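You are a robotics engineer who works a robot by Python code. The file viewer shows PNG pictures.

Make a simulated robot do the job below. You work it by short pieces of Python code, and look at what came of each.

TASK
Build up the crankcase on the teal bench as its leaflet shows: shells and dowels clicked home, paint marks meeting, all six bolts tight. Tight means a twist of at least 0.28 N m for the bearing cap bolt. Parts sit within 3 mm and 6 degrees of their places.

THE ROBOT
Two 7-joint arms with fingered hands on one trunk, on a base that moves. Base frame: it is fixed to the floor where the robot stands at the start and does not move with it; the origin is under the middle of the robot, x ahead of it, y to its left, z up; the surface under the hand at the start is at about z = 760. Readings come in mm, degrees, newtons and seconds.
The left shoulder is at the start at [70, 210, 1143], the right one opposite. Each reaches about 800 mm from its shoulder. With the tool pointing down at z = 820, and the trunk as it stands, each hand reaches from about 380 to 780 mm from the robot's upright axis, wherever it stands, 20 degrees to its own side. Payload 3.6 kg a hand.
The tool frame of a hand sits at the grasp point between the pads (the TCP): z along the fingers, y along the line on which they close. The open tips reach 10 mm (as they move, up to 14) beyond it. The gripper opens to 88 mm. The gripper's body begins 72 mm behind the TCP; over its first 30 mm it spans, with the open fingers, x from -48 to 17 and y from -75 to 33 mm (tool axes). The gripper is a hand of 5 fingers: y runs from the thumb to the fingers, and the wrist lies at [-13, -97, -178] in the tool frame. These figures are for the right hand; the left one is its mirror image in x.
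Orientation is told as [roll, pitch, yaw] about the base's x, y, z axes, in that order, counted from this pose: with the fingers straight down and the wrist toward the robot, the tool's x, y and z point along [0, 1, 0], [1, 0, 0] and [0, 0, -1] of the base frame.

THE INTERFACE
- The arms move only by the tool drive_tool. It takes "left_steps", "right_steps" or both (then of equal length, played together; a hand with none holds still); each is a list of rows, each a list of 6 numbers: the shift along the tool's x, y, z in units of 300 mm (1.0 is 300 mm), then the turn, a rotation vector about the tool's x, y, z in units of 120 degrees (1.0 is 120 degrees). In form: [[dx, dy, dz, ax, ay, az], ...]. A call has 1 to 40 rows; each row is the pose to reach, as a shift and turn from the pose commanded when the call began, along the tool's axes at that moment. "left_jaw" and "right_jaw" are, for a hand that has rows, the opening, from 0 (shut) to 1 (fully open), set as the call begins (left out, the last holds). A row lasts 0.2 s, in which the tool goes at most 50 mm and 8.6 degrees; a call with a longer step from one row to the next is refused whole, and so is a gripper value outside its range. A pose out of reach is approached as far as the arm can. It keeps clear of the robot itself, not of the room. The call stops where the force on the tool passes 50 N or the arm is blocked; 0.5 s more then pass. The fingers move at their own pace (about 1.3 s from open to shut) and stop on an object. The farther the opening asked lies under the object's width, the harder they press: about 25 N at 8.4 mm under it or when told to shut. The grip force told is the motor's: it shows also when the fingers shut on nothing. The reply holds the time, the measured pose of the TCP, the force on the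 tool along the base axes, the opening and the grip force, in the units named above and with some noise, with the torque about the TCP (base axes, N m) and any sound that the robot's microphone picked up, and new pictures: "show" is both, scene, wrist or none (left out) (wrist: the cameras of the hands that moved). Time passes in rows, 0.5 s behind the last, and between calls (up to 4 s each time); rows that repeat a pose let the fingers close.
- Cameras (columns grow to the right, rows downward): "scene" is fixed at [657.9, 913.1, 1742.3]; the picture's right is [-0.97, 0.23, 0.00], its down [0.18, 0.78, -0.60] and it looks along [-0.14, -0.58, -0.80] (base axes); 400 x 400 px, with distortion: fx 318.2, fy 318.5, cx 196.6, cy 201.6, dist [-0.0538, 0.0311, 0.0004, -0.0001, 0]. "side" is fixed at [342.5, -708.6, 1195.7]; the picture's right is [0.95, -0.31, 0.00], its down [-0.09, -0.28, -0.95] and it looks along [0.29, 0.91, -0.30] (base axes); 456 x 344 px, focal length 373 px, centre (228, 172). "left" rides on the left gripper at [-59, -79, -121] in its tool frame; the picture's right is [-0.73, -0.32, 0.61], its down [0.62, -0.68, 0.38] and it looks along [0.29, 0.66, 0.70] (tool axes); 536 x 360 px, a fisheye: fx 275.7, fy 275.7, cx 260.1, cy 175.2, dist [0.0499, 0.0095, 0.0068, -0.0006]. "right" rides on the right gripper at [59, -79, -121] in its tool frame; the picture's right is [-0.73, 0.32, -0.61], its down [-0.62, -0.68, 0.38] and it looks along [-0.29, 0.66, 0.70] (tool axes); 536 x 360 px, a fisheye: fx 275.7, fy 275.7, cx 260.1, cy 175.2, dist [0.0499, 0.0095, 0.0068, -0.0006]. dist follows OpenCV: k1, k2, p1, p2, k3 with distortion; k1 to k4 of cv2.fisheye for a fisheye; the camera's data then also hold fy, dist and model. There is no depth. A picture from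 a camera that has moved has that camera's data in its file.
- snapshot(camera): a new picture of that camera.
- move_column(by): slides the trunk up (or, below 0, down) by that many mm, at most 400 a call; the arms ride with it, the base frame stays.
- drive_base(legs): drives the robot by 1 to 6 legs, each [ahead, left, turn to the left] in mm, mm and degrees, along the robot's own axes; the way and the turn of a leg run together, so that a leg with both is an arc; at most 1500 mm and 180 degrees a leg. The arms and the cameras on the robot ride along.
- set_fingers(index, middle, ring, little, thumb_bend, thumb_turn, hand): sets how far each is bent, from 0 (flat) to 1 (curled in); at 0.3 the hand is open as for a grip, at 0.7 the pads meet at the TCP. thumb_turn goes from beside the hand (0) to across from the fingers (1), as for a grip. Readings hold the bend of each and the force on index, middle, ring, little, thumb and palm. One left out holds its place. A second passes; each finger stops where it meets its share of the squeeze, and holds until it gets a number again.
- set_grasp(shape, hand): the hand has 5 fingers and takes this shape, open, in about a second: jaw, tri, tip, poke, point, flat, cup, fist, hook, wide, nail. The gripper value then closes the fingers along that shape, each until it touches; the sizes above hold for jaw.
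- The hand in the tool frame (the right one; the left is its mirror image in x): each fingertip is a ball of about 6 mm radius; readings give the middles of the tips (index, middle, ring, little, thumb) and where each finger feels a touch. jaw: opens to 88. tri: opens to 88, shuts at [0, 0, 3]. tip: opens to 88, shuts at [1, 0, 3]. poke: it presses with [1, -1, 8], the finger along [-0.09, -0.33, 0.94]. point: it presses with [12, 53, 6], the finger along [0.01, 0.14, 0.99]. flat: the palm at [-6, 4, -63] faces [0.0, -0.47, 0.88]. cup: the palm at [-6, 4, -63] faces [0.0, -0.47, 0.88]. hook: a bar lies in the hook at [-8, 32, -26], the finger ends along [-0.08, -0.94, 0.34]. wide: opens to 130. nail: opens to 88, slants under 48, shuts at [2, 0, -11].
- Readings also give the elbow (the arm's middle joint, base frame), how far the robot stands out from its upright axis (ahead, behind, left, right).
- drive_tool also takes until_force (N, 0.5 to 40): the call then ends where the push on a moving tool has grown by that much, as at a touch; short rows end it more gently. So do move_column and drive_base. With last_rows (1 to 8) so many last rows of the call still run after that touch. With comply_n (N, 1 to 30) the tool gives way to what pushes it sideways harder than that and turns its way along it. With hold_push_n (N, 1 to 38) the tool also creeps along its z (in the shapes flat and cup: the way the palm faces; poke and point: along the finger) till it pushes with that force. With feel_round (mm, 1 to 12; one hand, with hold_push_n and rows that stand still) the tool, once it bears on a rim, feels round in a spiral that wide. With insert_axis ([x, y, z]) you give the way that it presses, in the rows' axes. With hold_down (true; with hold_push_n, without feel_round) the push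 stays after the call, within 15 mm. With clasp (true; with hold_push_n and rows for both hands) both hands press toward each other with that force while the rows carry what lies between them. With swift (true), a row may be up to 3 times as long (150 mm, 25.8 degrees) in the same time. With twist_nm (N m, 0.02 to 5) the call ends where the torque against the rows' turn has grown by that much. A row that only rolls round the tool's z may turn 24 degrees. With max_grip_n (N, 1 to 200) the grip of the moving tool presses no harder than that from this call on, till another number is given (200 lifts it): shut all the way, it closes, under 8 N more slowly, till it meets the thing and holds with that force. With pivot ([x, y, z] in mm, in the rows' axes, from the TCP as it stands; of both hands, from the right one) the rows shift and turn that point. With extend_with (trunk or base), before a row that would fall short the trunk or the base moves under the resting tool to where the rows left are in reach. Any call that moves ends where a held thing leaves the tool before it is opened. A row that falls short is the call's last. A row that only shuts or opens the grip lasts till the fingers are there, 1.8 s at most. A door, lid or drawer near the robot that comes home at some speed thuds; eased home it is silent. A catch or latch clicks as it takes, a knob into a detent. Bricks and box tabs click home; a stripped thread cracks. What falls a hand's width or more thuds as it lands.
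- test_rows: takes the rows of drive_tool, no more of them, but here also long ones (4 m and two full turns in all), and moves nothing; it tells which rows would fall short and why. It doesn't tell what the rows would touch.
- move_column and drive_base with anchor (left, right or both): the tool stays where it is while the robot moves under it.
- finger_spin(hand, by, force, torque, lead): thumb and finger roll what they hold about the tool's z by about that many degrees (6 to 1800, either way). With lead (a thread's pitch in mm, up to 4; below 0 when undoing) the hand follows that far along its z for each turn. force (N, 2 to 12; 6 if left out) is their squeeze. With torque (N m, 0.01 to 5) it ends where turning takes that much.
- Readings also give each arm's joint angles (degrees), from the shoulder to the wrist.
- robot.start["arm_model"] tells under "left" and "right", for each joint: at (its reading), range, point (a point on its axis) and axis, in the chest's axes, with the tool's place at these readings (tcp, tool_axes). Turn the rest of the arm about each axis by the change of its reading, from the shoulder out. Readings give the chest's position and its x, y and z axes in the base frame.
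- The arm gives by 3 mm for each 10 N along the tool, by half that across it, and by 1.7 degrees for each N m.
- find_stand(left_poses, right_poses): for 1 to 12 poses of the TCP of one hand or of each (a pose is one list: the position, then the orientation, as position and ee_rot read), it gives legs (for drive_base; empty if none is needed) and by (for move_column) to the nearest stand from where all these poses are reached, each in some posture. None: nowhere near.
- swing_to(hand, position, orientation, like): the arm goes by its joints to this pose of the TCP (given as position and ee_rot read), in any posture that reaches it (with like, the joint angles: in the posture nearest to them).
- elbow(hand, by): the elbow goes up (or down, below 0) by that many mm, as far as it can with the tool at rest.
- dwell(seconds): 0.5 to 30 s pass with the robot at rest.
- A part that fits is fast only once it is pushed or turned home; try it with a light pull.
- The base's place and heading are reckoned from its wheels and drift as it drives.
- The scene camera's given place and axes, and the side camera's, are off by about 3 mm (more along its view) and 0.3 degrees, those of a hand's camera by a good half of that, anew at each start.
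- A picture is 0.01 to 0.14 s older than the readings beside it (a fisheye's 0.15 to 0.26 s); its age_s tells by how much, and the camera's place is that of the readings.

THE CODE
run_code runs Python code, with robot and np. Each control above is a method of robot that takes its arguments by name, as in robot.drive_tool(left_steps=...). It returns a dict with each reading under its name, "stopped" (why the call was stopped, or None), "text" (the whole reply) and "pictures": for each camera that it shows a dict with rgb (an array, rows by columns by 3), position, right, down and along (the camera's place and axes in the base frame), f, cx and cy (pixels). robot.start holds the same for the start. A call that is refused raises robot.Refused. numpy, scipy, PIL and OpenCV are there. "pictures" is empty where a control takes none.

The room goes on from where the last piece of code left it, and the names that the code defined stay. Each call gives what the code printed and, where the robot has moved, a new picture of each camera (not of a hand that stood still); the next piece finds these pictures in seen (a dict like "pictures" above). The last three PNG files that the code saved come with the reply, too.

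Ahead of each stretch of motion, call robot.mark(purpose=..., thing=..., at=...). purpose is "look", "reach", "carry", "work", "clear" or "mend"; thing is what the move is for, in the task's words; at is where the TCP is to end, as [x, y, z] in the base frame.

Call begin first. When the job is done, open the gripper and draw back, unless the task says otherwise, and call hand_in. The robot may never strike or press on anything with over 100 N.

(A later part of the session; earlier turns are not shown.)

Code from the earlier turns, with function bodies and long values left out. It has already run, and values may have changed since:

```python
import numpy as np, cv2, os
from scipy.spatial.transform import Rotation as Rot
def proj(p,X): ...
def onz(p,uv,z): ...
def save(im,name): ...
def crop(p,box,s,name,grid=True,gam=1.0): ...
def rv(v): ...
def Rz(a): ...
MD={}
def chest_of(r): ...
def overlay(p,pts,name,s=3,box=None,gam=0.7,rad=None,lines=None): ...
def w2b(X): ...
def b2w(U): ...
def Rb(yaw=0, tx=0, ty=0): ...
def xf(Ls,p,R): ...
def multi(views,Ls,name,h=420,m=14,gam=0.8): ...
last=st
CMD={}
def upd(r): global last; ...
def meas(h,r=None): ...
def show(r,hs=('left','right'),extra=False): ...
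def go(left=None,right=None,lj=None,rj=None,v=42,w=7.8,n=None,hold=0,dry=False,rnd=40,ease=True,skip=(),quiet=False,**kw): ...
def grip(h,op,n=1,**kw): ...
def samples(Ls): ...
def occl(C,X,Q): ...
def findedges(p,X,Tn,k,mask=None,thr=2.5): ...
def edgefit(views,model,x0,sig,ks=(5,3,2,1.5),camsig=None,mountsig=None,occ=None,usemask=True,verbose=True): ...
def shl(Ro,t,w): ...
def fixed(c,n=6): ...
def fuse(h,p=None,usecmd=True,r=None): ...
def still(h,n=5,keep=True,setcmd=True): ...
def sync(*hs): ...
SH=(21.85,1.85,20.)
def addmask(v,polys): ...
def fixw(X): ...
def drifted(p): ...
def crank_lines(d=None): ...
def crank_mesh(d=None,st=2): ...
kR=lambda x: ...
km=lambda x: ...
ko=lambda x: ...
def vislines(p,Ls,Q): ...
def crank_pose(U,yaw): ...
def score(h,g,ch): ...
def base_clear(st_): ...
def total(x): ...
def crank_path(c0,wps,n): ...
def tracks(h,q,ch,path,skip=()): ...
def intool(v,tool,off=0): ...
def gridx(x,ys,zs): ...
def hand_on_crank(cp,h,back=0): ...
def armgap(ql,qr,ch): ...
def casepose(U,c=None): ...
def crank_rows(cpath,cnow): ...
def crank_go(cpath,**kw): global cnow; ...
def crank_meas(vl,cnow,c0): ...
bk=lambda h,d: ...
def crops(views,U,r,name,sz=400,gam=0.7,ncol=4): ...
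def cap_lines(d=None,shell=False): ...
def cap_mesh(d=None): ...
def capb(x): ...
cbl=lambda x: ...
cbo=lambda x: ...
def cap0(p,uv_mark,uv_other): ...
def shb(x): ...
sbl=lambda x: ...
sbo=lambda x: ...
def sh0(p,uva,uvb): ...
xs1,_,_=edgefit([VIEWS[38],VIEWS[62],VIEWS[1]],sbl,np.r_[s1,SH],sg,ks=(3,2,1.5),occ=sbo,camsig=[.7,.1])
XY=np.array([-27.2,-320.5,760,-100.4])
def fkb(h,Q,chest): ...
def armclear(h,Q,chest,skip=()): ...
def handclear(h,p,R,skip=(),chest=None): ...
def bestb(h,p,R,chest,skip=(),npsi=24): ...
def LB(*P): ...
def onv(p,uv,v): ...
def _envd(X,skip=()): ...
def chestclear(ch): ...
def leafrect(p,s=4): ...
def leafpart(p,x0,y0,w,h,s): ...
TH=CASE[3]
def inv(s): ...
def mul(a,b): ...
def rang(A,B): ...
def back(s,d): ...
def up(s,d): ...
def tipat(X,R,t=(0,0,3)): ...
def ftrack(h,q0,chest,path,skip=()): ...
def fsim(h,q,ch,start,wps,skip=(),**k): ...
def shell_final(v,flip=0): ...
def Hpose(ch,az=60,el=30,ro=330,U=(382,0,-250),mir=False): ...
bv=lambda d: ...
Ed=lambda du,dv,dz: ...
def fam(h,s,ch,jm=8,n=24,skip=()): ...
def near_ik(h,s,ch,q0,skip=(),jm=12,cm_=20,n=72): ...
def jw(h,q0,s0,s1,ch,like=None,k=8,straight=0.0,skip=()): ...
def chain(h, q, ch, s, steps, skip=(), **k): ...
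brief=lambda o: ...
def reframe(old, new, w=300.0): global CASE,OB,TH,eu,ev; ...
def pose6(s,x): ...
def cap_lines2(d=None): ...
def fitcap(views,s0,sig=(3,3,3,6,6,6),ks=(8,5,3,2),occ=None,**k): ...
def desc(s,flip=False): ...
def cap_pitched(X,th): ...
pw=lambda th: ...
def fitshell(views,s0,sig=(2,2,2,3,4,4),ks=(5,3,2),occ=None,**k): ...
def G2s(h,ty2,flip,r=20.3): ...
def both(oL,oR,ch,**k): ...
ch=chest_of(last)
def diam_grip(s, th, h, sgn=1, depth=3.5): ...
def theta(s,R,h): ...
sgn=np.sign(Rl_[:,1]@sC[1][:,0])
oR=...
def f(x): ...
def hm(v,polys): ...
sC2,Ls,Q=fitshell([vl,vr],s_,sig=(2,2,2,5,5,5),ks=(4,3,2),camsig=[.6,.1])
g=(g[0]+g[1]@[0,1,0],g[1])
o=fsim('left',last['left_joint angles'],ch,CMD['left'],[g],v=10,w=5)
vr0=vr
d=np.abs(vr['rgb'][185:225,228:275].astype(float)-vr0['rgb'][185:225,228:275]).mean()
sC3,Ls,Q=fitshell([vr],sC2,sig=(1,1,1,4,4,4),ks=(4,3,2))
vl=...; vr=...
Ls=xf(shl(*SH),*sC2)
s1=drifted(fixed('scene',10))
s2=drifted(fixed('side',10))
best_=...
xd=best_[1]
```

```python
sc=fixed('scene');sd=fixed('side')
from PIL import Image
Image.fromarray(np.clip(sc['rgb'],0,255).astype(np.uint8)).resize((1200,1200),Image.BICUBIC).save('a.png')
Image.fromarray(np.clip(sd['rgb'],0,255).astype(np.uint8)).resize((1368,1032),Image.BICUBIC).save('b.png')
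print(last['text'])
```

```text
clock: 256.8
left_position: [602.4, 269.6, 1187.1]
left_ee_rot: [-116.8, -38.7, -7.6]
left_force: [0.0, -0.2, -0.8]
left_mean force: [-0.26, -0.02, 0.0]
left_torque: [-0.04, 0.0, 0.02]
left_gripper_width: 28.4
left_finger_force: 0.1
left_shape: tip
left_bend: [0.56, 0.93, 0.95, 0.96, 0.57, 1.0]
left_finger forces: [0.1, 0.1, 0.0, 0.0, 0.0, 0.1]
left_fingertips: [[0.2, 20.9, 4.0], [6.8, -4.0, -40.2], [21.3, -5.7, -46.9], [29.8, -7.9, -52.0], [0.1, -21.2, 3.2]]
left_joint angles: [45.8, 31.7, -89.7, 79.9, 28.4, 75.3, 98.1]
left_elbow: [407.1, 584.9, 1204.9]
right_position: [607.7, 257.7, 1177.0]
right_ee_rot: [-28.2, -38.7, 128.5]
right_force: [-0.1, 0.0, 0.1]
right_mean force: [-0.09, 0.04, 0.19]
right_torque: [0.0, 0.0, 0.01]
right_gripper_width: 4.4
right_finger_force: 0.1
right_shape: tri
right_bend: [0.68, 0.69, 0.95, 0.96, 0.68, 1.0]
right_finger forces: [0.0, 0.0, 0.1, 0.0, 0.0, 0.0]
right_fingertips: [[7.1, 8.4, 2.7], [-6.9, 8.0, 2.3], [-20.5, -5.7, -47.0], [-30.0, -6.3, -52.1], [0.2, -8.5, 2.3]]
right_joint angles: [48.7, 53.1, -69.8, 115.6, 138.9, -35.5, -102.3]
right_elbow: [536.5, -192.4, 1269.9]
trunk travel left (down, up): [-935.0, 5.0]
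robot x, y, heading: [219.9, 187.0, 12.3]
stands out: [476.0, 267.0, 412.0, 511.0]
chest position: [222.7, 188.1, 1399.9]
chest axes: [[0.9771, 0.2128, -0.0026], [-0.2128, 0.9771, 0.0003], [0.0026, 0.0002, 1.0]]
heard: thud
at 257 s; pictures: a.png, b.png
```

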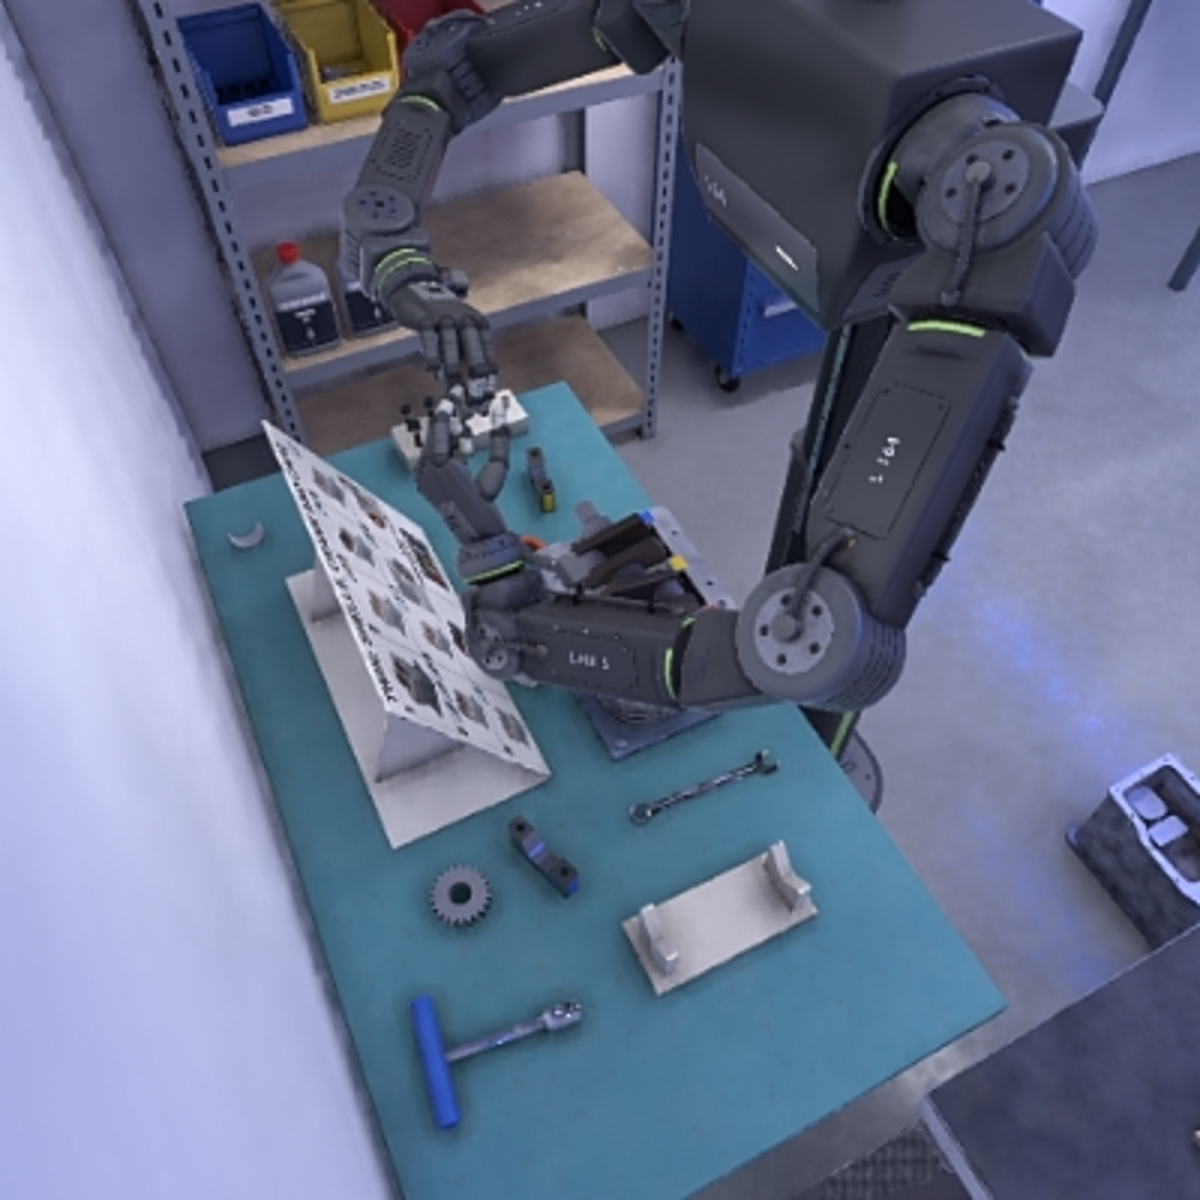

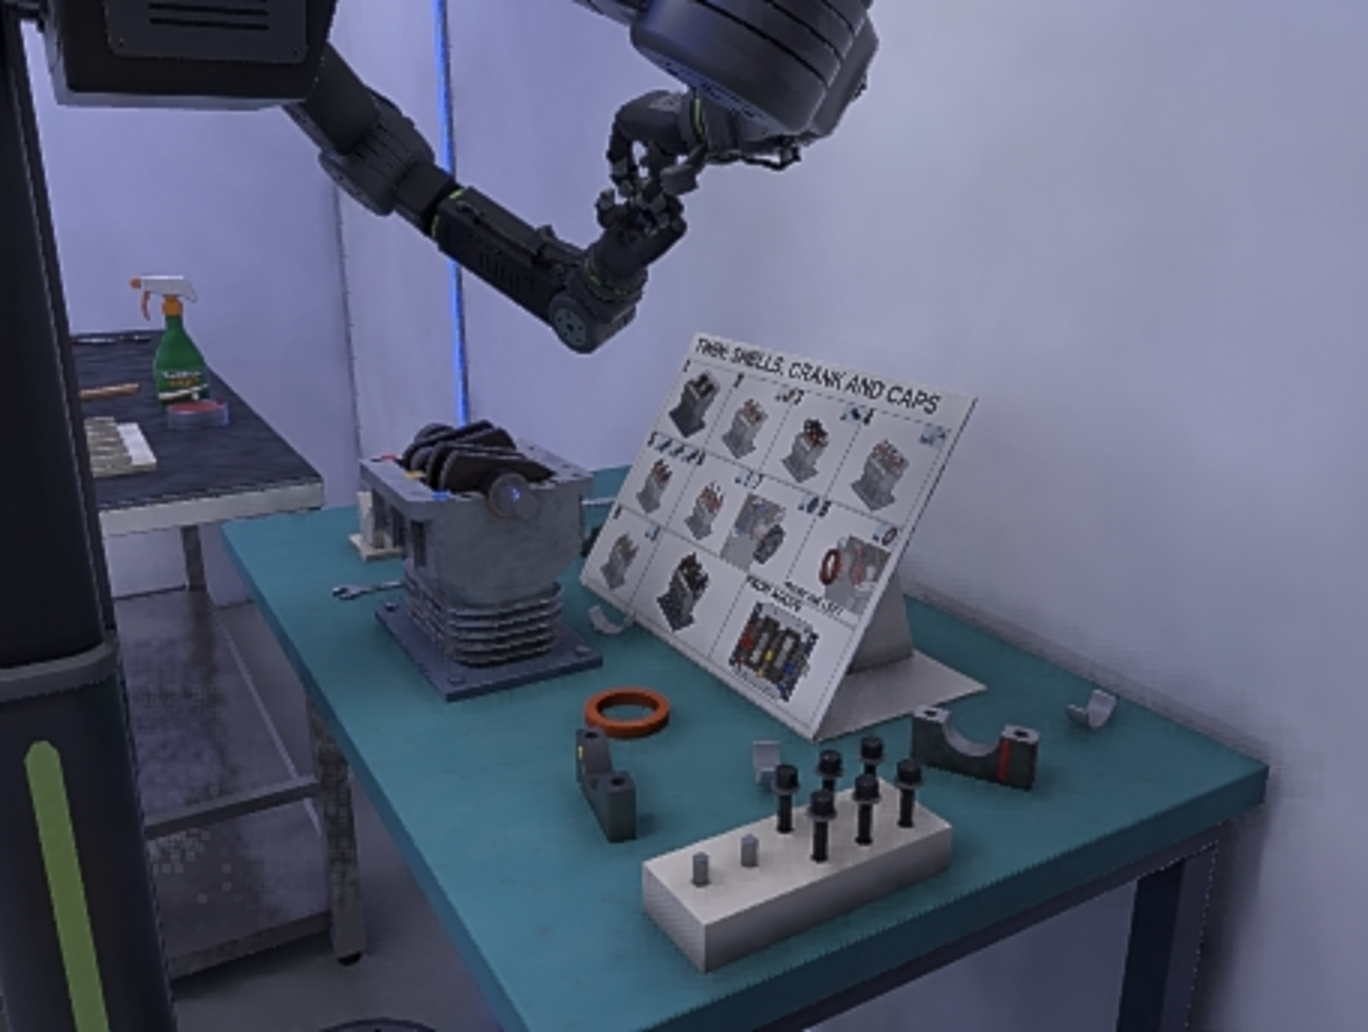

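```python
sync('left','right')
ch=chest_of(last);qL=np.array(last['left_joint angles']);qR=np.array(last['right_joint angles'])
s1=shb(xs1[:5]);print(w2b(s1[0]))
P1=(b2w([94.4,-349.7,760+21.85-3.5+2.7]),Rb(64.6))
PY=(b2w([-27.2,-320.5,798.5+10.5]),Rb(79.6))
for z in (1400,1330,1260,1200):
    c=(np.r_[ch[0][:2],z],ch[1])
    print(z,bestb('right',*P1,c),bestb('right',*PY,c),handclear('right',*P1),handclear('right',*PY))
```

```text
[  94.35715142 -349.67382066  781.73032847]
1400 (np.float64(26.0), 60, 37, array([  18.,   49.,  -68.,   64.,  127.,  -27., -103.])) (np.float64(26.0), 88, 38, array([  15.,   63.,  -82.,   89.,  126.,  -17., -109.])) (np.float64(10.845945155348304), 'block') (np.float64(49.294279762662924), 'block')
1330 (np.float64(26.0), 60, 35, array([ 32.,  63., -87.,  85., 129., -19., -91.])) (np.float64(26.0), 88, 38, array([ 10.,  73., -72., 106., 103., -18., -83.])) (np.float64(10.845945155348304), 'block') (np.float64(49.294279762662924), 'block')
1260 (np.float64(26.0), 60, 44, array([ 35.,  73., -84., 100., 110., -21., -70.])) (np.float64(24.8), 88, 24, array([-15.,  82., -42., 120.,  93., -23., -70.])) (np.float64(10.845945155348304), 'block') (np.float64(49.294279762662924), 'block')
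1200 (np.float64(26.0), 60, 34, array([ 38.,  81., -81., 110., 103., -26., -59.])) (np.float64(14.4), 88, 14, array([-50.,  57.,  15., 130.,  82., -57., -67.])) (np.float64(10.845945155348304), 'block') (np.float64(49.294279762662924), 'block')
at 257 s; pictures: none, as the robot has not moved
```

```python
sD=shb(np.r_[xd[:4],0])
res=[]
for h in ('left','right'):
  for sgn in (1,-1):
    for th in (-30,-20,-10,0,10,20,30):
      for tx in (-15,0,15):
        g=diam_grip(sD,th,h,sgn);g=tipat(g[0]+g[1]@[0,0,2.7],g[1]@rv([tx,0,0]),(0,0,2.7))
        hc=handclear(h,*g)
        if hc[0]>-8:
            b=max([(bestb(h,*g,(np.r_[ch[0][:2],z],ch[1]))[:3],z) for z in (1400,1300,1200)])
            res.append((round(hc[0],1),hc[1],h,sgn,th,tx,b))
for r in sorted(res,key=lambda r:-r[0])[:25]: print(r)
```

```text
(np.float64(9.0), 'case', 'right', -1, 0, 0, ((np.float64(11.6), 22, 28), 1200))
(np.float64(7.2), 'case', 'right', -1, 10, -15, ((np.float64(4.5), 8, 25), 1200))
(np.float64(5.4), 'leaf', 'right', 1, 20, 15, ((np.float64(6.5), 22, 6), 1300))
(np.float64(3.8), 'case', 'right', -1, -10, 15, ((np.float64(12.4), 23, 27), 1200))
(np.float64(-0.5), 'case', 'right', -1, 10, 0, ((np.float64(18.2), 35, 26), 1400))
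(np.float64(-1.3), 'case', 'right', -1, 0, 15, ((np.float64(16.8), 32, 24), 1400))
(np.float64(-2.4), 'case', 'right', -1, 20, -15, ((np.float64(13.2), 25, 32), 1200))
(np.float64(-4.3), 'leaf', 'right', 1, 30, 0, ((-99, 0, 0), 1400))
(np.float64(-4.4), 'leaf', 'right', -1, -10, 0, ((np.float64(-1.7), -4, 30), 1200))
(np.float64(-7.0), 'case', 'right', -1, 10, 15, ((np.float64(4.9), 9, 30), 1400))
(np.float64(-7.4), 'leaf', 'right', -1, -20, 15, ((np.float64(-3.2), -7, 22), 1200))
at 257 s; pictures: none, as the robot has not moved
```

```python
L0=CMD['left'];R0_=CMD['right']
LP=(b2w([110,250,1130]),Rb(-40,0,0))
best=[]
for yaw in (-70,-50,-30,-10,10):
    LP=(b2w([110,250,1130]),Rb(yaw,0,0))
    oL=chain('left',qL,ch,L0,[back(L0,50),('j',LP)]);print(yaw,brief(oL))
oR=chain('right',qR,ch,R0_,[back(R0_,50),('j',up(P1,190),[18,49,-68,64,127,-27,-103]),up(P1,45)]);print(brief(oR))
for w_ in oR['W']: print(w2b(w_[0]).round(),handclear('right',*w_))
print(L0[1][:,2]@Rz(TH),R0_[1][:,2]@Rz(TH))
```

```text
-70 {'q': [85, 91, -104, 121, -69, 48, 126], 'jm': 0.0, 'c': 62.0, 'hc': 62.0, 'err': 0.7, 'n': 17.0}
-50 {'q': [111, 97, -129, 128, -89, 43, 156], 'jm': 0.0, 'c': 57.0, 'hc': 63.0, 'err': 0.9, 'n': 18.0}
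-30 {'q': [18, 101, -46, 135, 62, -28, 24], 'jm': 0.0, 'c': 57.0, 'hc': 63.0, 'err': 0.7, 'n': 21.0}
-10 {'q': [-4, 105, -27, 141, 33, -38, 71], 'jm': 1.0, 'c': 58.0, 'hc': 63.0, 'err': 0.6, 'n': 20.0}
Traceback (most recent call last):
  File "code170", line 6, in <module>
    oL=chain('left',qL,ch,L0,[back(L0,50),('j',LP)]);print(yaw,brief(oL))
  File "code129", line 21, in chain
    if isinstance(st_[0],str): w=jw(h,q,s,st_[1],ch,st_[2] if len(st_)>2 else None,straight=st_[3] if len(st_)>3 else 0,skip=skip)
                                 ~~^^^^^^^^^^^^^^^^^^^^^^^^^^^^^^^^^^^^^^^^^^^^^^^^^^^^^^^^^^^^^^^^^^^^^^^^^^^^^^^^^^^^^^^^^^^^^^^
  File "code129", line 10, in jw
    t=np.linspace(0,1,k+1);p,R,_=fkb(h,q0+(q1-q0)*t[:,None],ch)
                                           ~~^~~
TypeError: unsupported operand type(s) for -: 'NoneType' and 'float'
at 257 s; pictures: none, as the robot has not moved
```

```python
res=[]
for U in ([200,260,1060],[230,230,1100],[180,250,1020],[240,200,1150]):
  for yaw in (-70,-45,-20):
    for tx in (0,-20,20,-40,40):
        LP=(b2w(U),Rb(yaw,tx,0))
        try: oL=chain('left',qL,ch,L0,[back(L0,50),('j',LP)])
        except TypeError: continue
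        res.append((oL['n'],U,yaw,tx,brief(oL),(LP[1][:,2]@Rz(TH)).round(2)))
for r in sorted(res,key=lambda r:r[0]-min(r[4]['jm'],6)*2)[:10]: print(r)
oR=chain('right',qR,ch,R0_,[back(R0_,50),('j',up(P1,190),[18,49,-68,64,127,-27,-103]),up(P1,45)]);print(brief(oR))
for w_ in oR['W']: print(w2b(w_[0]).round(),handclear('right',*w_))
print(L0[1][:,2]@Rz(TH),R0_[1][:,2]@Rz(TH))
```

```text
(15, [200, 260, 1060], -70, -40, {'q': [42, 69, -77, 74, -4, 62, 57], 'jm': 0.0, 'c': 54.0, 'hc': 63.0, 'err': 1.0, 'n': 15.0}, array([ 0.22, -0.6 , -0.77]))
(15, [230, 230, 1100], -70, -40, {'q': [52, 69, -81, 79, -5, 56, 64], 'jm': 0.0, 'c': 53.0, 'hc': 63.0, 'err': 1.0, 'n': 15.0}, array([ 0.22, -0.6 , -0.77]))
(15, [180, 250, 1020], -70, -40, {'q': [37, 67, -77, 72, -2, 62, 51], 'jm': 0.0, 'c': 54.0, 'hc': 63.0, 'err': 1.0, 'n': 15.0}, array([ 0.22, -0.6 , -0.77]))
(15, [240, 200, 1150], -70, -40, {'q': [61, 71, -85, 88, -7, 50, 71], 'jm': 0.0, 'c': 54.0, 'hc': 63.0, 'err': 1.1, 'n': 15.0}, array([ 0.22, -0.6 , -0.77]))
(16, [200, 260, 1060], -70, -20, {'q': [64, 74, -96, 87, -24, 46, 77], 'jm': 0.0, 'c': 54.0, 'hc': 63.0, 'err': 1.1, 'n': 16.0}, array([ 0.12, -0.32, -0.94]))
(18, [200, 260, 1060], -20, -20, {'q': [-4, 78, -30, 117, 10, -16, 60], 'jm': 1.0, 'c': 56.0, 'hc': 63.0, 'err': 0.6, 'n': 18.0}, array([ 0.32, -0.12, -0.94]))
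(16, [230, 230, 1100], -70, -20, {'q': [71, 71, -97, 89, -29, 45, 87], 'jm': 0.0, 'c': 54.0, 'hc': 63.0, 'err': 0.8, 'n': 16.0}, array([ 0.12, -0.32, -0.94]))
(16, [230, 230, 1100], -45, -40, {'q': [52, 79, -89, 101, 32, 27, 34], 'jm': 0.0, 'c': 56.0, 'hc': 62.0, 'err': 0.8, 'n': 16.0}, array([ 0.45, -0.45, -0.77]))
(18, [230, 230, 1100], -20, -20, {'q': [8, 74, -31, 120, 30, -27, 41], 'jm': 1.0, 'c': 56.0, 'hc': 62.0, 'err': 0.7, 'n': 18.0}, array([ 0.32, -0.12, -0.94]))
(16, [180, 250, 1020], -70, -20, {'q': [60, 72, -99, 87, -18, 42, 68], 'jm': 0.0, 'c': 54.0, 'hc': 63.0, 'err': 0.9, 'n': 16.0}, array([ 0.12, -0.32, -0.94]))
{'q': [27, 59, -83, 78, 131, -20, -97], 'jm': 22.0, 'c': 104.0, 'hc': 41.0, 'err': 0.7, 'n': 15.0}
[ 129. -101. 1212.] (np.float64(218.051213437782), 'sup2')
[ 138. -124. 1177.] (np.float64(205.146376463302), 'sup2')
[ 142. -151. 1142.] (np.float64(193.1950812965394), 'sup2')
[ 142. -179. 1107.] (np.float64(176.16584596029747), 'leaf')
[ 139. -210. 1075.] (np.float64(152.97336658787148), 'leaf')
[ 132. -243. 1044.] (np.float64(138.2596416500891), 'leaf')
[ 123. -277. 1017.] (np.float64(128.86750031445777), 'leaf')
[ 110. -313.  992.] (np.float64(123.75427699620121), 'leaf')
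[  94. -350.  971.] (np.float64(123.32234902301278), 'leaf')
[  94. -350.  826.] (np.float64(40.92980044514146), 'block')
[-0.56817365 -0.74399431  0.35164068] [ 0.17980344  0.70403322 -0.68702835]
at 257 s; pictures: none, as the robot has not moved
```

```python
print(MD['left']['rg'].T,MD['right']['rg'].T)
LP=(b2w([200,250,1060]),Rb(-65,-30,0))
for st_ in ([back(L0,50),('j',LP)],[(L0[0]-35*L0[1][:,2]+[0,0,-5],L0[1]@rv([8,0,0])),('j',LP)],[(L0[0]-35*L0[1][:,2],L0[1]@rv([-8,0,0])),('j',LP)]):
    oL=chain('left',qL,ch,L0,st_);print(brief(oL));print(oL['Q'][:7].round())
```

```text
[[ -66.  -23. -147.    2. -164.  -81. -172.]
 [ 170.  147.  147.  144.  164.   81.  172.]] [[ -66.  -23. -147.    2. -164.  -81. -172.]
 [ 170.  147.  147.  144.  164.   81.  172.]]
{'q': [56, 75, -93, 87, -6, 45, 62], 'jm': 0.0, 'c': 55.0, 'hc': 62.0, 'err': 0.7, 'n': 15.0}
[[ 45.  31. -89.  75.  27.  79. 101.]
 [ 42.  32. -81.  69.  20.  81. 106.]
 [ 46.  36. -87.  70.  22.  79.  99.]
 [ 48.  40. -90.  72.  21.  76.  95.]
 [ 49.  43. -91.  73.  20.  73.  91.]
 [ 50.  47. -91.  75.  17.  70.  87.]
 [ 50.  50. -92.  76.  15.  67.  83.]]
{'q': [31, 73, -60, 87, -21, 47, 72], 'jm': 0.0, 'c': 46.0, 'hc': 56.0, 'err': 5.1, 'n': 15.0}
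[[ 47.  30. -89.  73.  24.  80. 103.]
 [ 37.  29. -67.  67.   2.  81. 115.]
 [ 37.  33. -67.  68.   1.  79. 110.]
 [ 36.  37. -67.  70.  -1.  76. 107.]
 [ 35.  40. -66.  72.  -3.  73. 103.]
 [ 35.  44. -65.  73.  -5.  70.  99.]
 [ 34.  48. -64.  75.  -7.  67.  96.]]
{'q': [58, 75, -94, 87, -5, 45, 61], 'jm': 4.0, 'c': 74.0, 'hc': 73.0, 'err': 0.9, 'n': 16.0}
[[ 44.  32. -88.  78.  30.  77.  99.]
 [ 43.  35. -88.  76.  31.  77.  97.]
 [ 44.  38. -89.  77.  29.  75.  93.]
 [ 46.  41. -90.  78.  27.  73.  90.]
 [ 47.  44. -91.  79.  24.  70.  87.]
 [ 48.  47. -92.  79.  22.  68.  84.]
 [ 49.  50. -92.  80.  19.  65.  82.]]
at 257 s; pictures: none, as the robot has not moved
```

```python
oL=chain('left',qL,ch,L0,[(L0[0]-35*L0[1][:,2],L0[1]@rv([-8,0,0])),('j',LP)])
oR=chain('right',qR,ch,R0_,[back(R0_,50),('j',up(P1,170),[18,49,-68,64,127,-27,-103]),up(P1,50)])
print(both(oL,oR,ch))
robot.mark(purpose='reach',thing='silver shell',at=[float(a) for a in up(P1,50)[0]])
r=go(left=oL['W'],right=oR['W'],lj=0.66,rj=0.3,rnd=25)
r=upd(robot.set_grasp(shape='tip',hand='right'))
vR=still('right');vL=still('left')
save(np.hstack([crop(vR,(0,0,536,360),2,None,gam=.7)]),'a.png');save(crop(vL,(0,0,536,360),2,None,gam=.7),'b.png')
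```

```text
[71, 127, 138, 159, 188, 226, 268, 312, 358, 406, 456, 501, 502, 500, 498, 497]
t 260.8 stopped: None
left pos [ 599.7  579.2 1060.3] bench [ 198.4  249.9 1060.3] rot [-0.1, -30.0, -52.7] F [-0.8, 0.2, -0.2] T [-0.04, 0.02, 0.0] w 59.8 gf 0.0 ff [0.1, 0.1, 0.1, 0.0, 0.0, 0.0] 
   q [49.6, 75.1, -84.3, 88.0, -9.7, 44.5, 64.8] clear 179.0 leaf
right pos [626.6 -26.9 830.4] bench [  96.2 -348.2  830.4] rot [0.0, 0.0, 76.7] F [0.0, -0.1, 0.0] T [0.01, 0.01, -0.01] w 25.8 gf 0.1 ff [0.1, 0.0, 0.1, 0.1, 0.0, 0.1] 
   q [27.0, 59.7, -81.7, 79.6, 129.3, -20.6, -94.9] clear 43.0 block
   left joints allow a turn about the tool's z of : [260.0, -50.0]
   right joints allow a turn about the tool's z of : [70.0, -180.0]
at 263 s; pictures: scene, right, left, side, a.png, b.png
```

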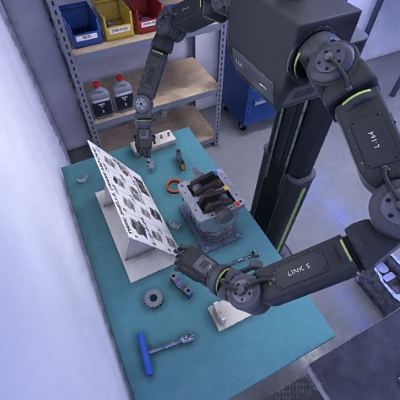

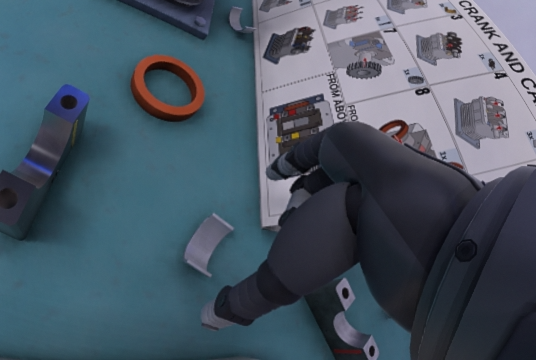

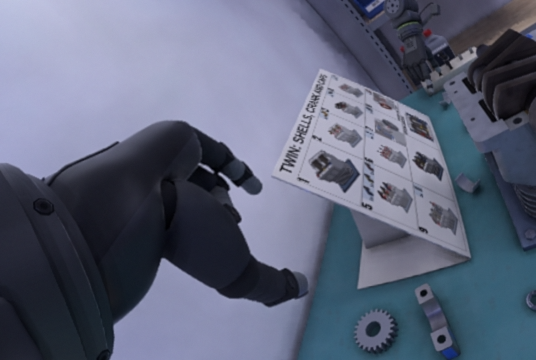

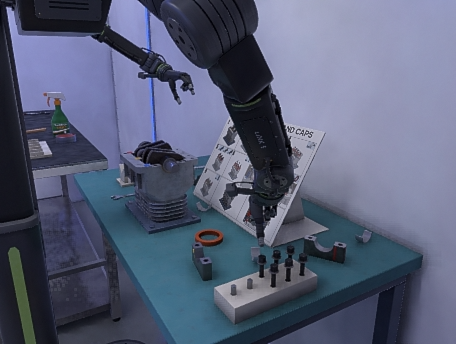

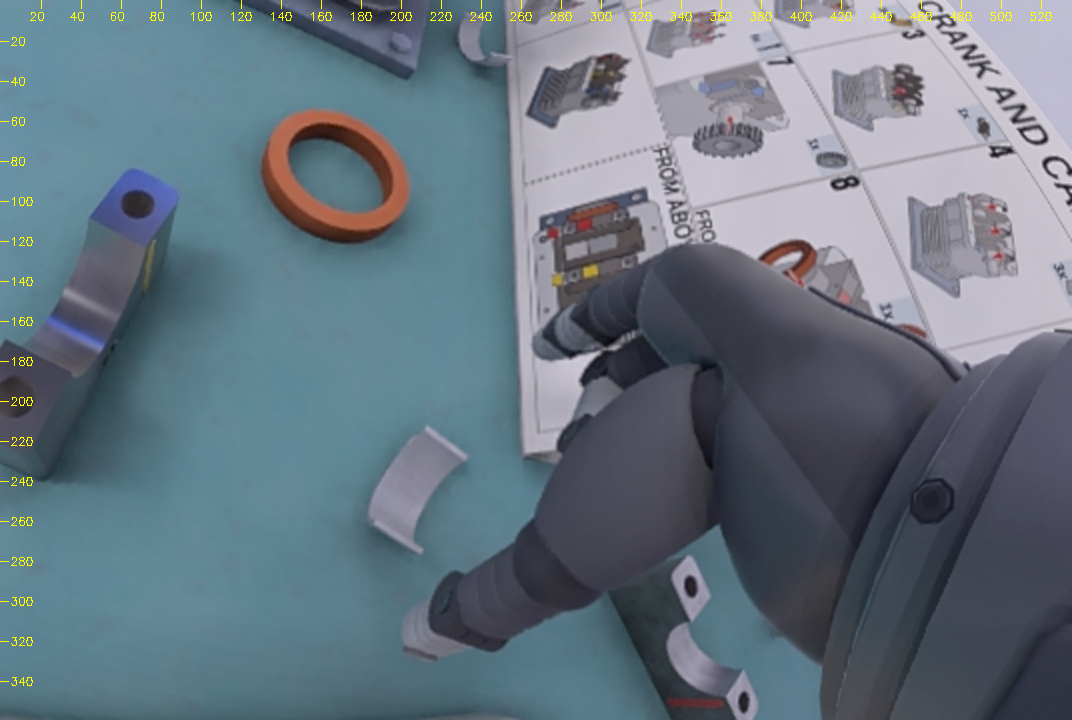

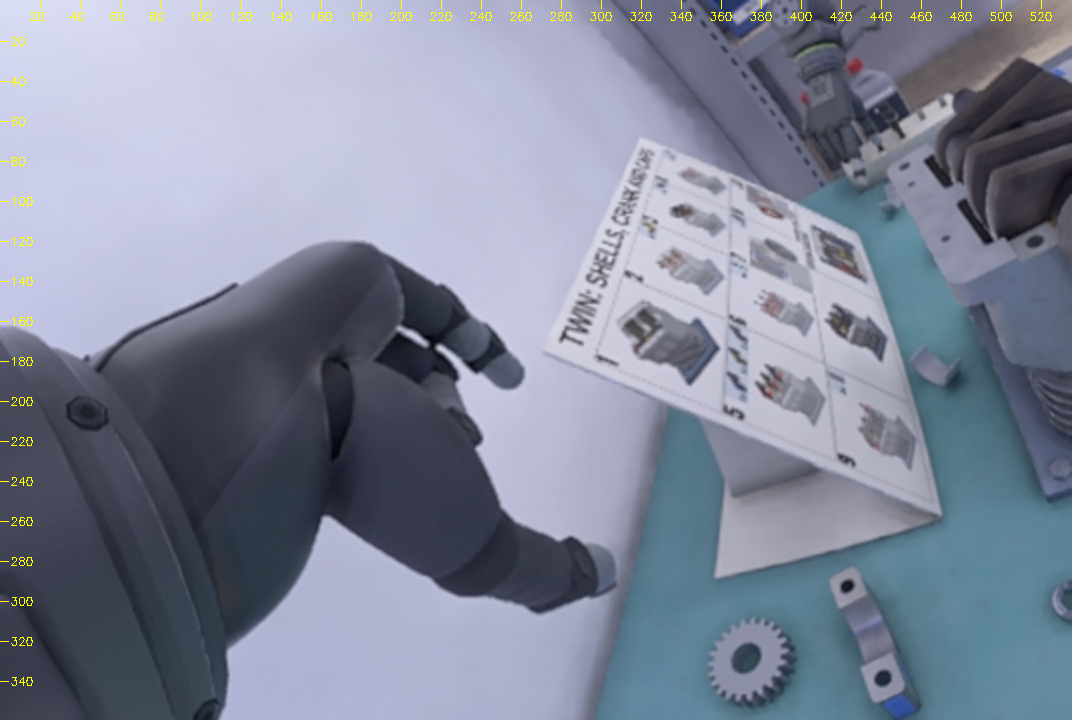

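```python
addmask(vR,[])
x1=edgefit([vR],sbl,np.r_[xs1[:2],760,xs1[3],0],[4,4,0,4,3],ks=(8,5,3,2),occ=sbo)[0]
xy=edgefit([vR],cbl,XY,[4,4,0,3],ks=(8,5,3,2),occ=cbo)[0]
multi([vR],sbl(x1),'a.png');multi([vR],cbl(xy),'b.png')
```

```text
fit [  97.82 -348.64  760.   -114.43   -2.57] sd [0.12 0.13 0.   0.44 0.85] [(94, 0.32)]
fit [ -25.61 -319.94  760.   -100.12] sd [0.08 0.16 0.   0.18] [(97, 0.19)]
at 263 s; pictures: a.png, b.png
```

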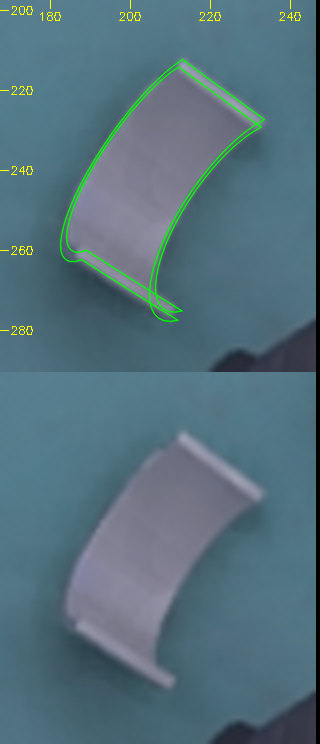

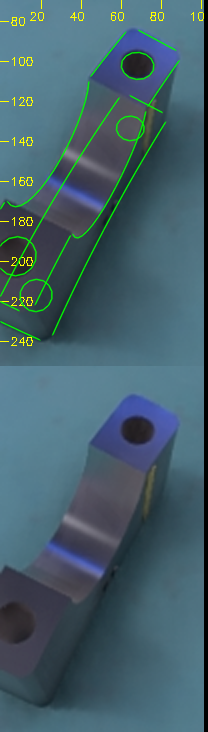

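```python
R=Rb(x1[3]+180);P1=(b2w([x1[0],x1[1],780.6])+R@[0,.8,0],R)
robot.mark(purpose='reach',thing='silver shell',at=[float(a) for a in P1[0]])
r=go(right=[up(P1,15),P1],rj=0.70,v=18,rnd=8)
r=grip('right',0.33,max_grip_n=8)
v1=still('right');save(crop(v1,(150,130,330,330),5,None,gam=.7),'a.png')
```

```text
t 264.8 stopped: None
right pos [629.4 -23.9 780.7] bench [  99.5 -345.8  780.7] rot [-0.1, 0.0, 78.0] F [0.8, 0.1, 0.5] T [-0.01, 0.0, -0.01] w 62.7 gf 0.0 ff [0.0, 0.0, 0.0, 0.1, 0.1, 0.0] 
   q [21.1, 49.3, -73.4, 63.3, 132.5, -26.9, -106.4] clear 11.0 block
   right joints allow a turn about the tool's z of : [180.0, -130.0]
t 266.2 stopped: None
right pos [629.4 -23.8 780.6] bench [  99.6 -345.7  780.6] rot [-0.1, 0.0, 78.0] F [-0.2, 0.2, 0.6] T [-0.02, -0.01, 0.02] w 37.1 gf 7.8 ff [7.2, 0.0, 0.1, 0.1, 7.3, 0.0] 
   q [21.1, 49.3, -73.4, 63.3, 132.5, -26.9, -106.4] clear 11.0 block
   tips [[0.5, 24.3, 2.9], [-6.9, -3.1, -45.0], [-20.6, -6.2, -50.4], [-30.3, -6.7, -56.0], [0.3, -25.0, 2.0]] bend [0.53, 0.98, 0.99, 1.0, 0.53, 1.0]
   left_mean force : [0.11, 0.04, -0.19]
   right_mean force : [0.02, 0.1, 0.22]
   right_touch : [[-0.5, 20.6, 2.5], None, None, None, [-0.2, -21.3, 1.9]]
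   right joints allow a turn about the tool's z of : [180.0, -130.0]
at 267 s; pictures: scene, right, side, a.png
```

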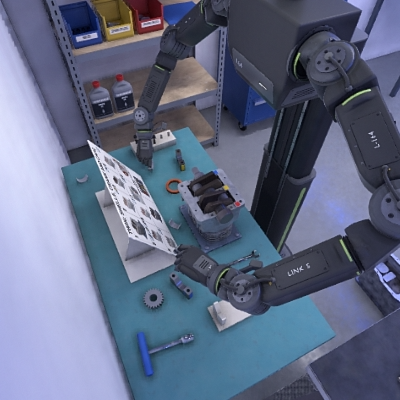

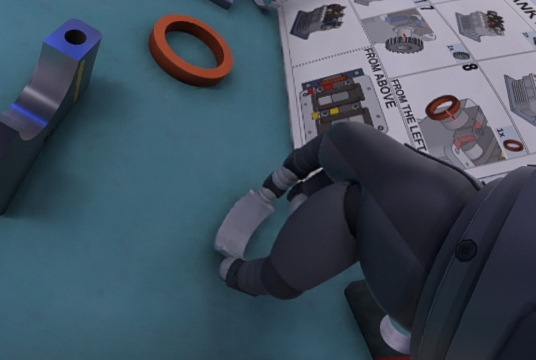

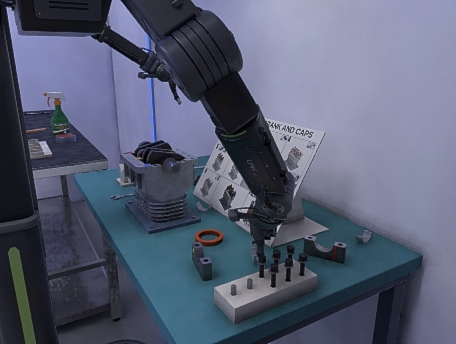

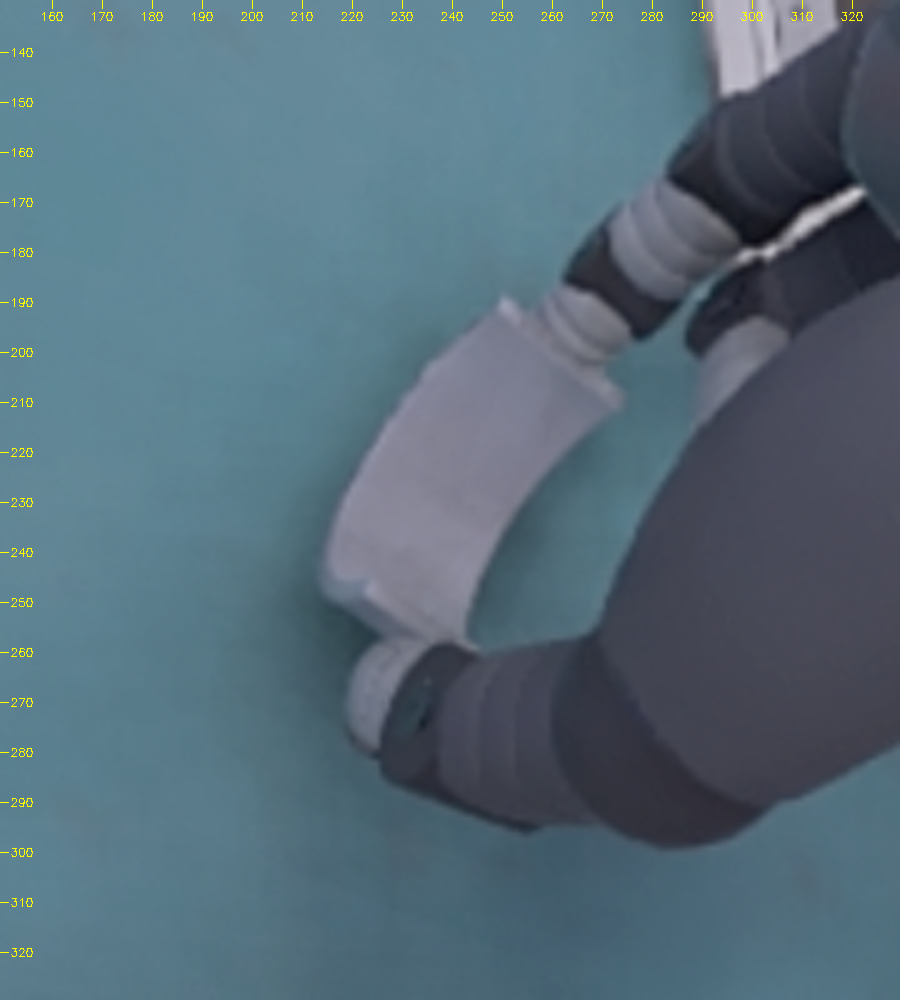

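```python
print(w2b(CMD['right'][0]),w2b(meas('right')[0]),w2b(fuse('right',v1,usecmd=False)[0]))
addmask(v1,[])
sH,Ls,_=fitshell([v1],shb(x1));desc(sH);G1=mul(inv(v1['tool']),sH);print(G1[0],Rot.from_matrix(G1[1]).as_euler('ZYX',degrees=True))
multi([v1],Ls,'a.png')
```

```text
[  98.956263   -347.15483068  780.12803059] [  99.54926132 -345.81633772  780.7       ] [  99.42448343 -346.58810536  780.21832586]
fit [-1.84 -0.25  0.53  1.54 -2.28 -1.24] sd [0.76 0.46 1.27 1.16 2.07 0.72] [(52, 0.28)]
[  98.4 -346.8  782.3] yaw,pitch,roll [-115.7   -4.8    1.6]
[ 0.66894815  0.04475826 -2.16781574] [ -88.66548864    4.87085771 -178.39194496]
at 267 s; pictures: a.png
```

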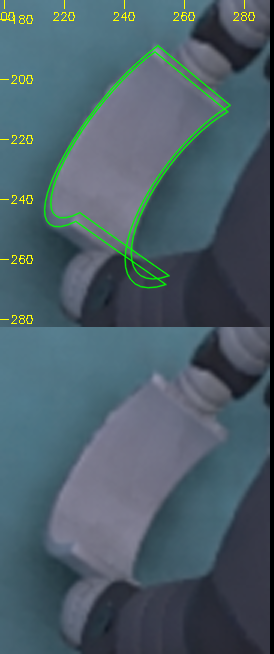

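```python
R=Rb(xy[3]+180-1);PY=(b2w([xy[0],xy[1],818])-R@[.6,0,0],R)
s0=CMD['right']
robot.mark(purpose='carry',thing='silver shell',at=[float(a) for a in PY[0]])
r=go(right=[up(s0,58),up(PY,22),PY],v=30,rnd=25)
v2=still('right');addmask(v2,[])
sH,Ls,oc=fitshell([v2],mul(v2['tool'],G1));desc(sH)
xy2=edgefit([v2],cbl,xy,[3,3,0,2],ks=(5,3,2),occ=lambda x:np.concatenate([cbo(x),oc]))[0]
multi([v2],Ls+cbl(xy2),'a.png',h=600)
```

```text
t 268.8 stopped: None
right pos [502.4 -23.6 817. ] bench [ -24.5 -318.6  817. ] rot [0.1, -0.1, 91.0] F [-0.9, -0.1, -0.6] T [-0.01, -0.01, 0.03] w 36.7 gf 7.4 ff [7.1, 0.0, 0.0, 0.1, 7.3, 0.0] 
   q [16.0, 64.1, -83.4, 91.7, 125.2, -15.5, -106.5] clear 58.0 block
   right_touch : [[0.0, 21.4, 3.1], None, None, None, [0.8, -20.5, 1.9]]
   right joints allow a turn about the tool's z of : [180.0, -210.0]
fit [ 1.98 -1.01 -0.02  2.24  0.19  0.63] sd [0.77 0.43 1.23 1.15 2.26 0.64] [(55, 0.31)]
[ -26.4 -321.1  819.7] yaw,pitch,roll [-101.9   -4.7    3.7]
fit [ -23.76 -320.14  760.   -100.01] sd [0.11 0.15 0.   0.22] [(75, 0.32)]
at 269 s; pictures: scene, right, side, a.png
```

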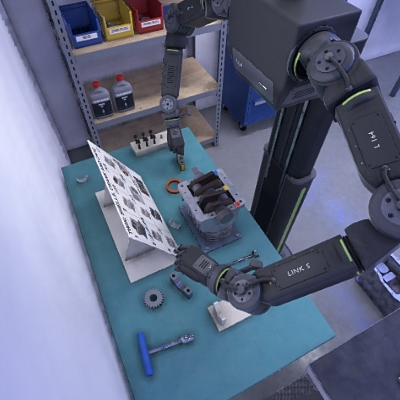

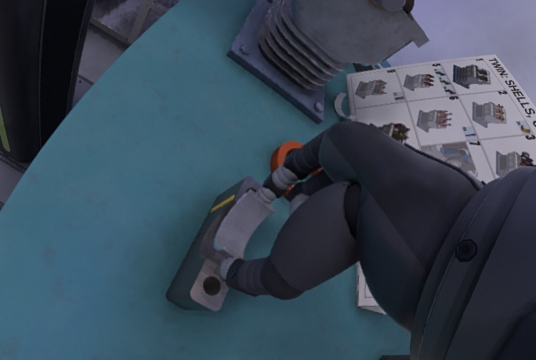

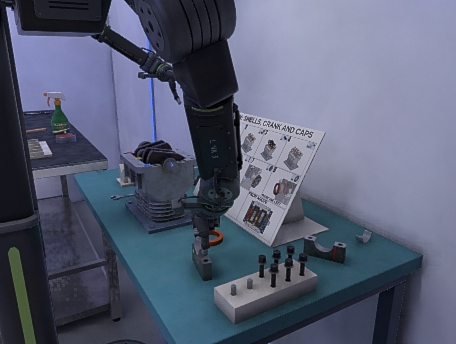

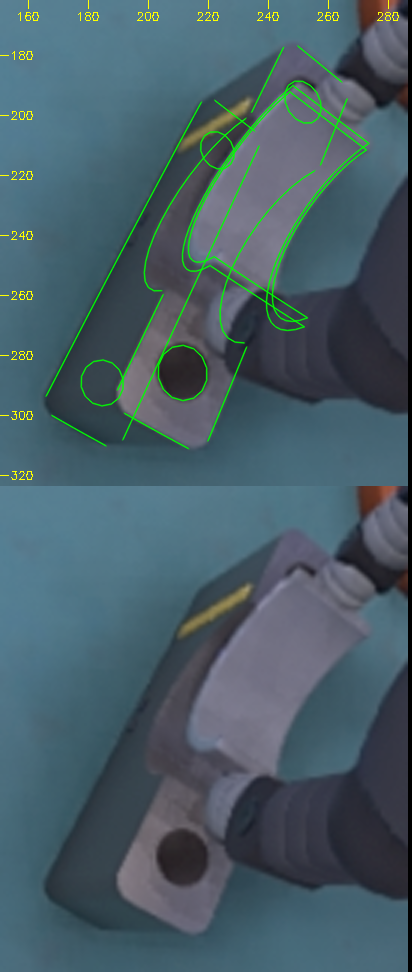

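```python
v2=still('right',10);addmask(v2,[])
print('tool',w2b(v2['tool'][0]))
sH,Ls,oc=fitshell([v2],mul(v2['tool'],G1),sig=(.5,1.5,.7,2,3,2));desc(sH);print(mul(inv(v2['tool']),sH)[0])
for sz in (0,2):
    xy2=edgefit([v2],cbl,xy,[3,3,sz,2],ks=(5,3,2,1.5),occ=lambda x:np.concatenate([cbo(x),oc]))[0]
xj=edgefit([v2,vR,v1],cbl,xy,[3,3,2,2],ks=(5,3,2,1.5),camsig=(.4,.12),mountsig=(1,.2),occ=lambda x:np.concatenate([cbo(x),oc]))
print(xj[2].round(2))
save(crop(v2,(150,165,300,325),7,None,gam=.6),'a.png')
sd=fixed('side',12);save(crop(sd,(180,225,230,290),14,None,gam=.6),'b.png')
```

```text
tool [ -24.07188752 -319.34456834  817.2296486 ]
fit [ 0.19 -0.4   0.03  0.76 -0.57  0.26] sd [0.33 0.31 0.54 0.97 1.72 0.53] [(57, 0.4)]
[ -25.1 -319.3  819.4] yaw,pitch,roll [-102.3   -5.4    2.2]
[ 1.07659978 -0.13391143 -2.20108187]
fit [ -23.65 -319.97  760.    -99.9 ] sd [0.12 0.16 0.   0.23] [(75, 0.36)]
fit [ -24.15 -320.23  761.31 -100.07] sd [0.29 0.22 0.69 0.23] [(75, 0.27)]
fit [ -25.5  -319.88  761.69 -100.1 ] sd [1.04 0.99 0.97 0.22] [(77, 0.34), (78, 0.25), (52, 0.32)]
[ 0.11  0.06  1.69  0.02 -0.27 -0.08 -0.09  0.01 -0.05  0.    0.04 -0.02
  0.09  0.02  0.02  0.01  0.18  0.07  0.08 -0.    0.01  0.04 -0.29 -0.2
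  0.48  0.08 -0.05  0.14]
at 269 s; pictures: a.png, b.png
```

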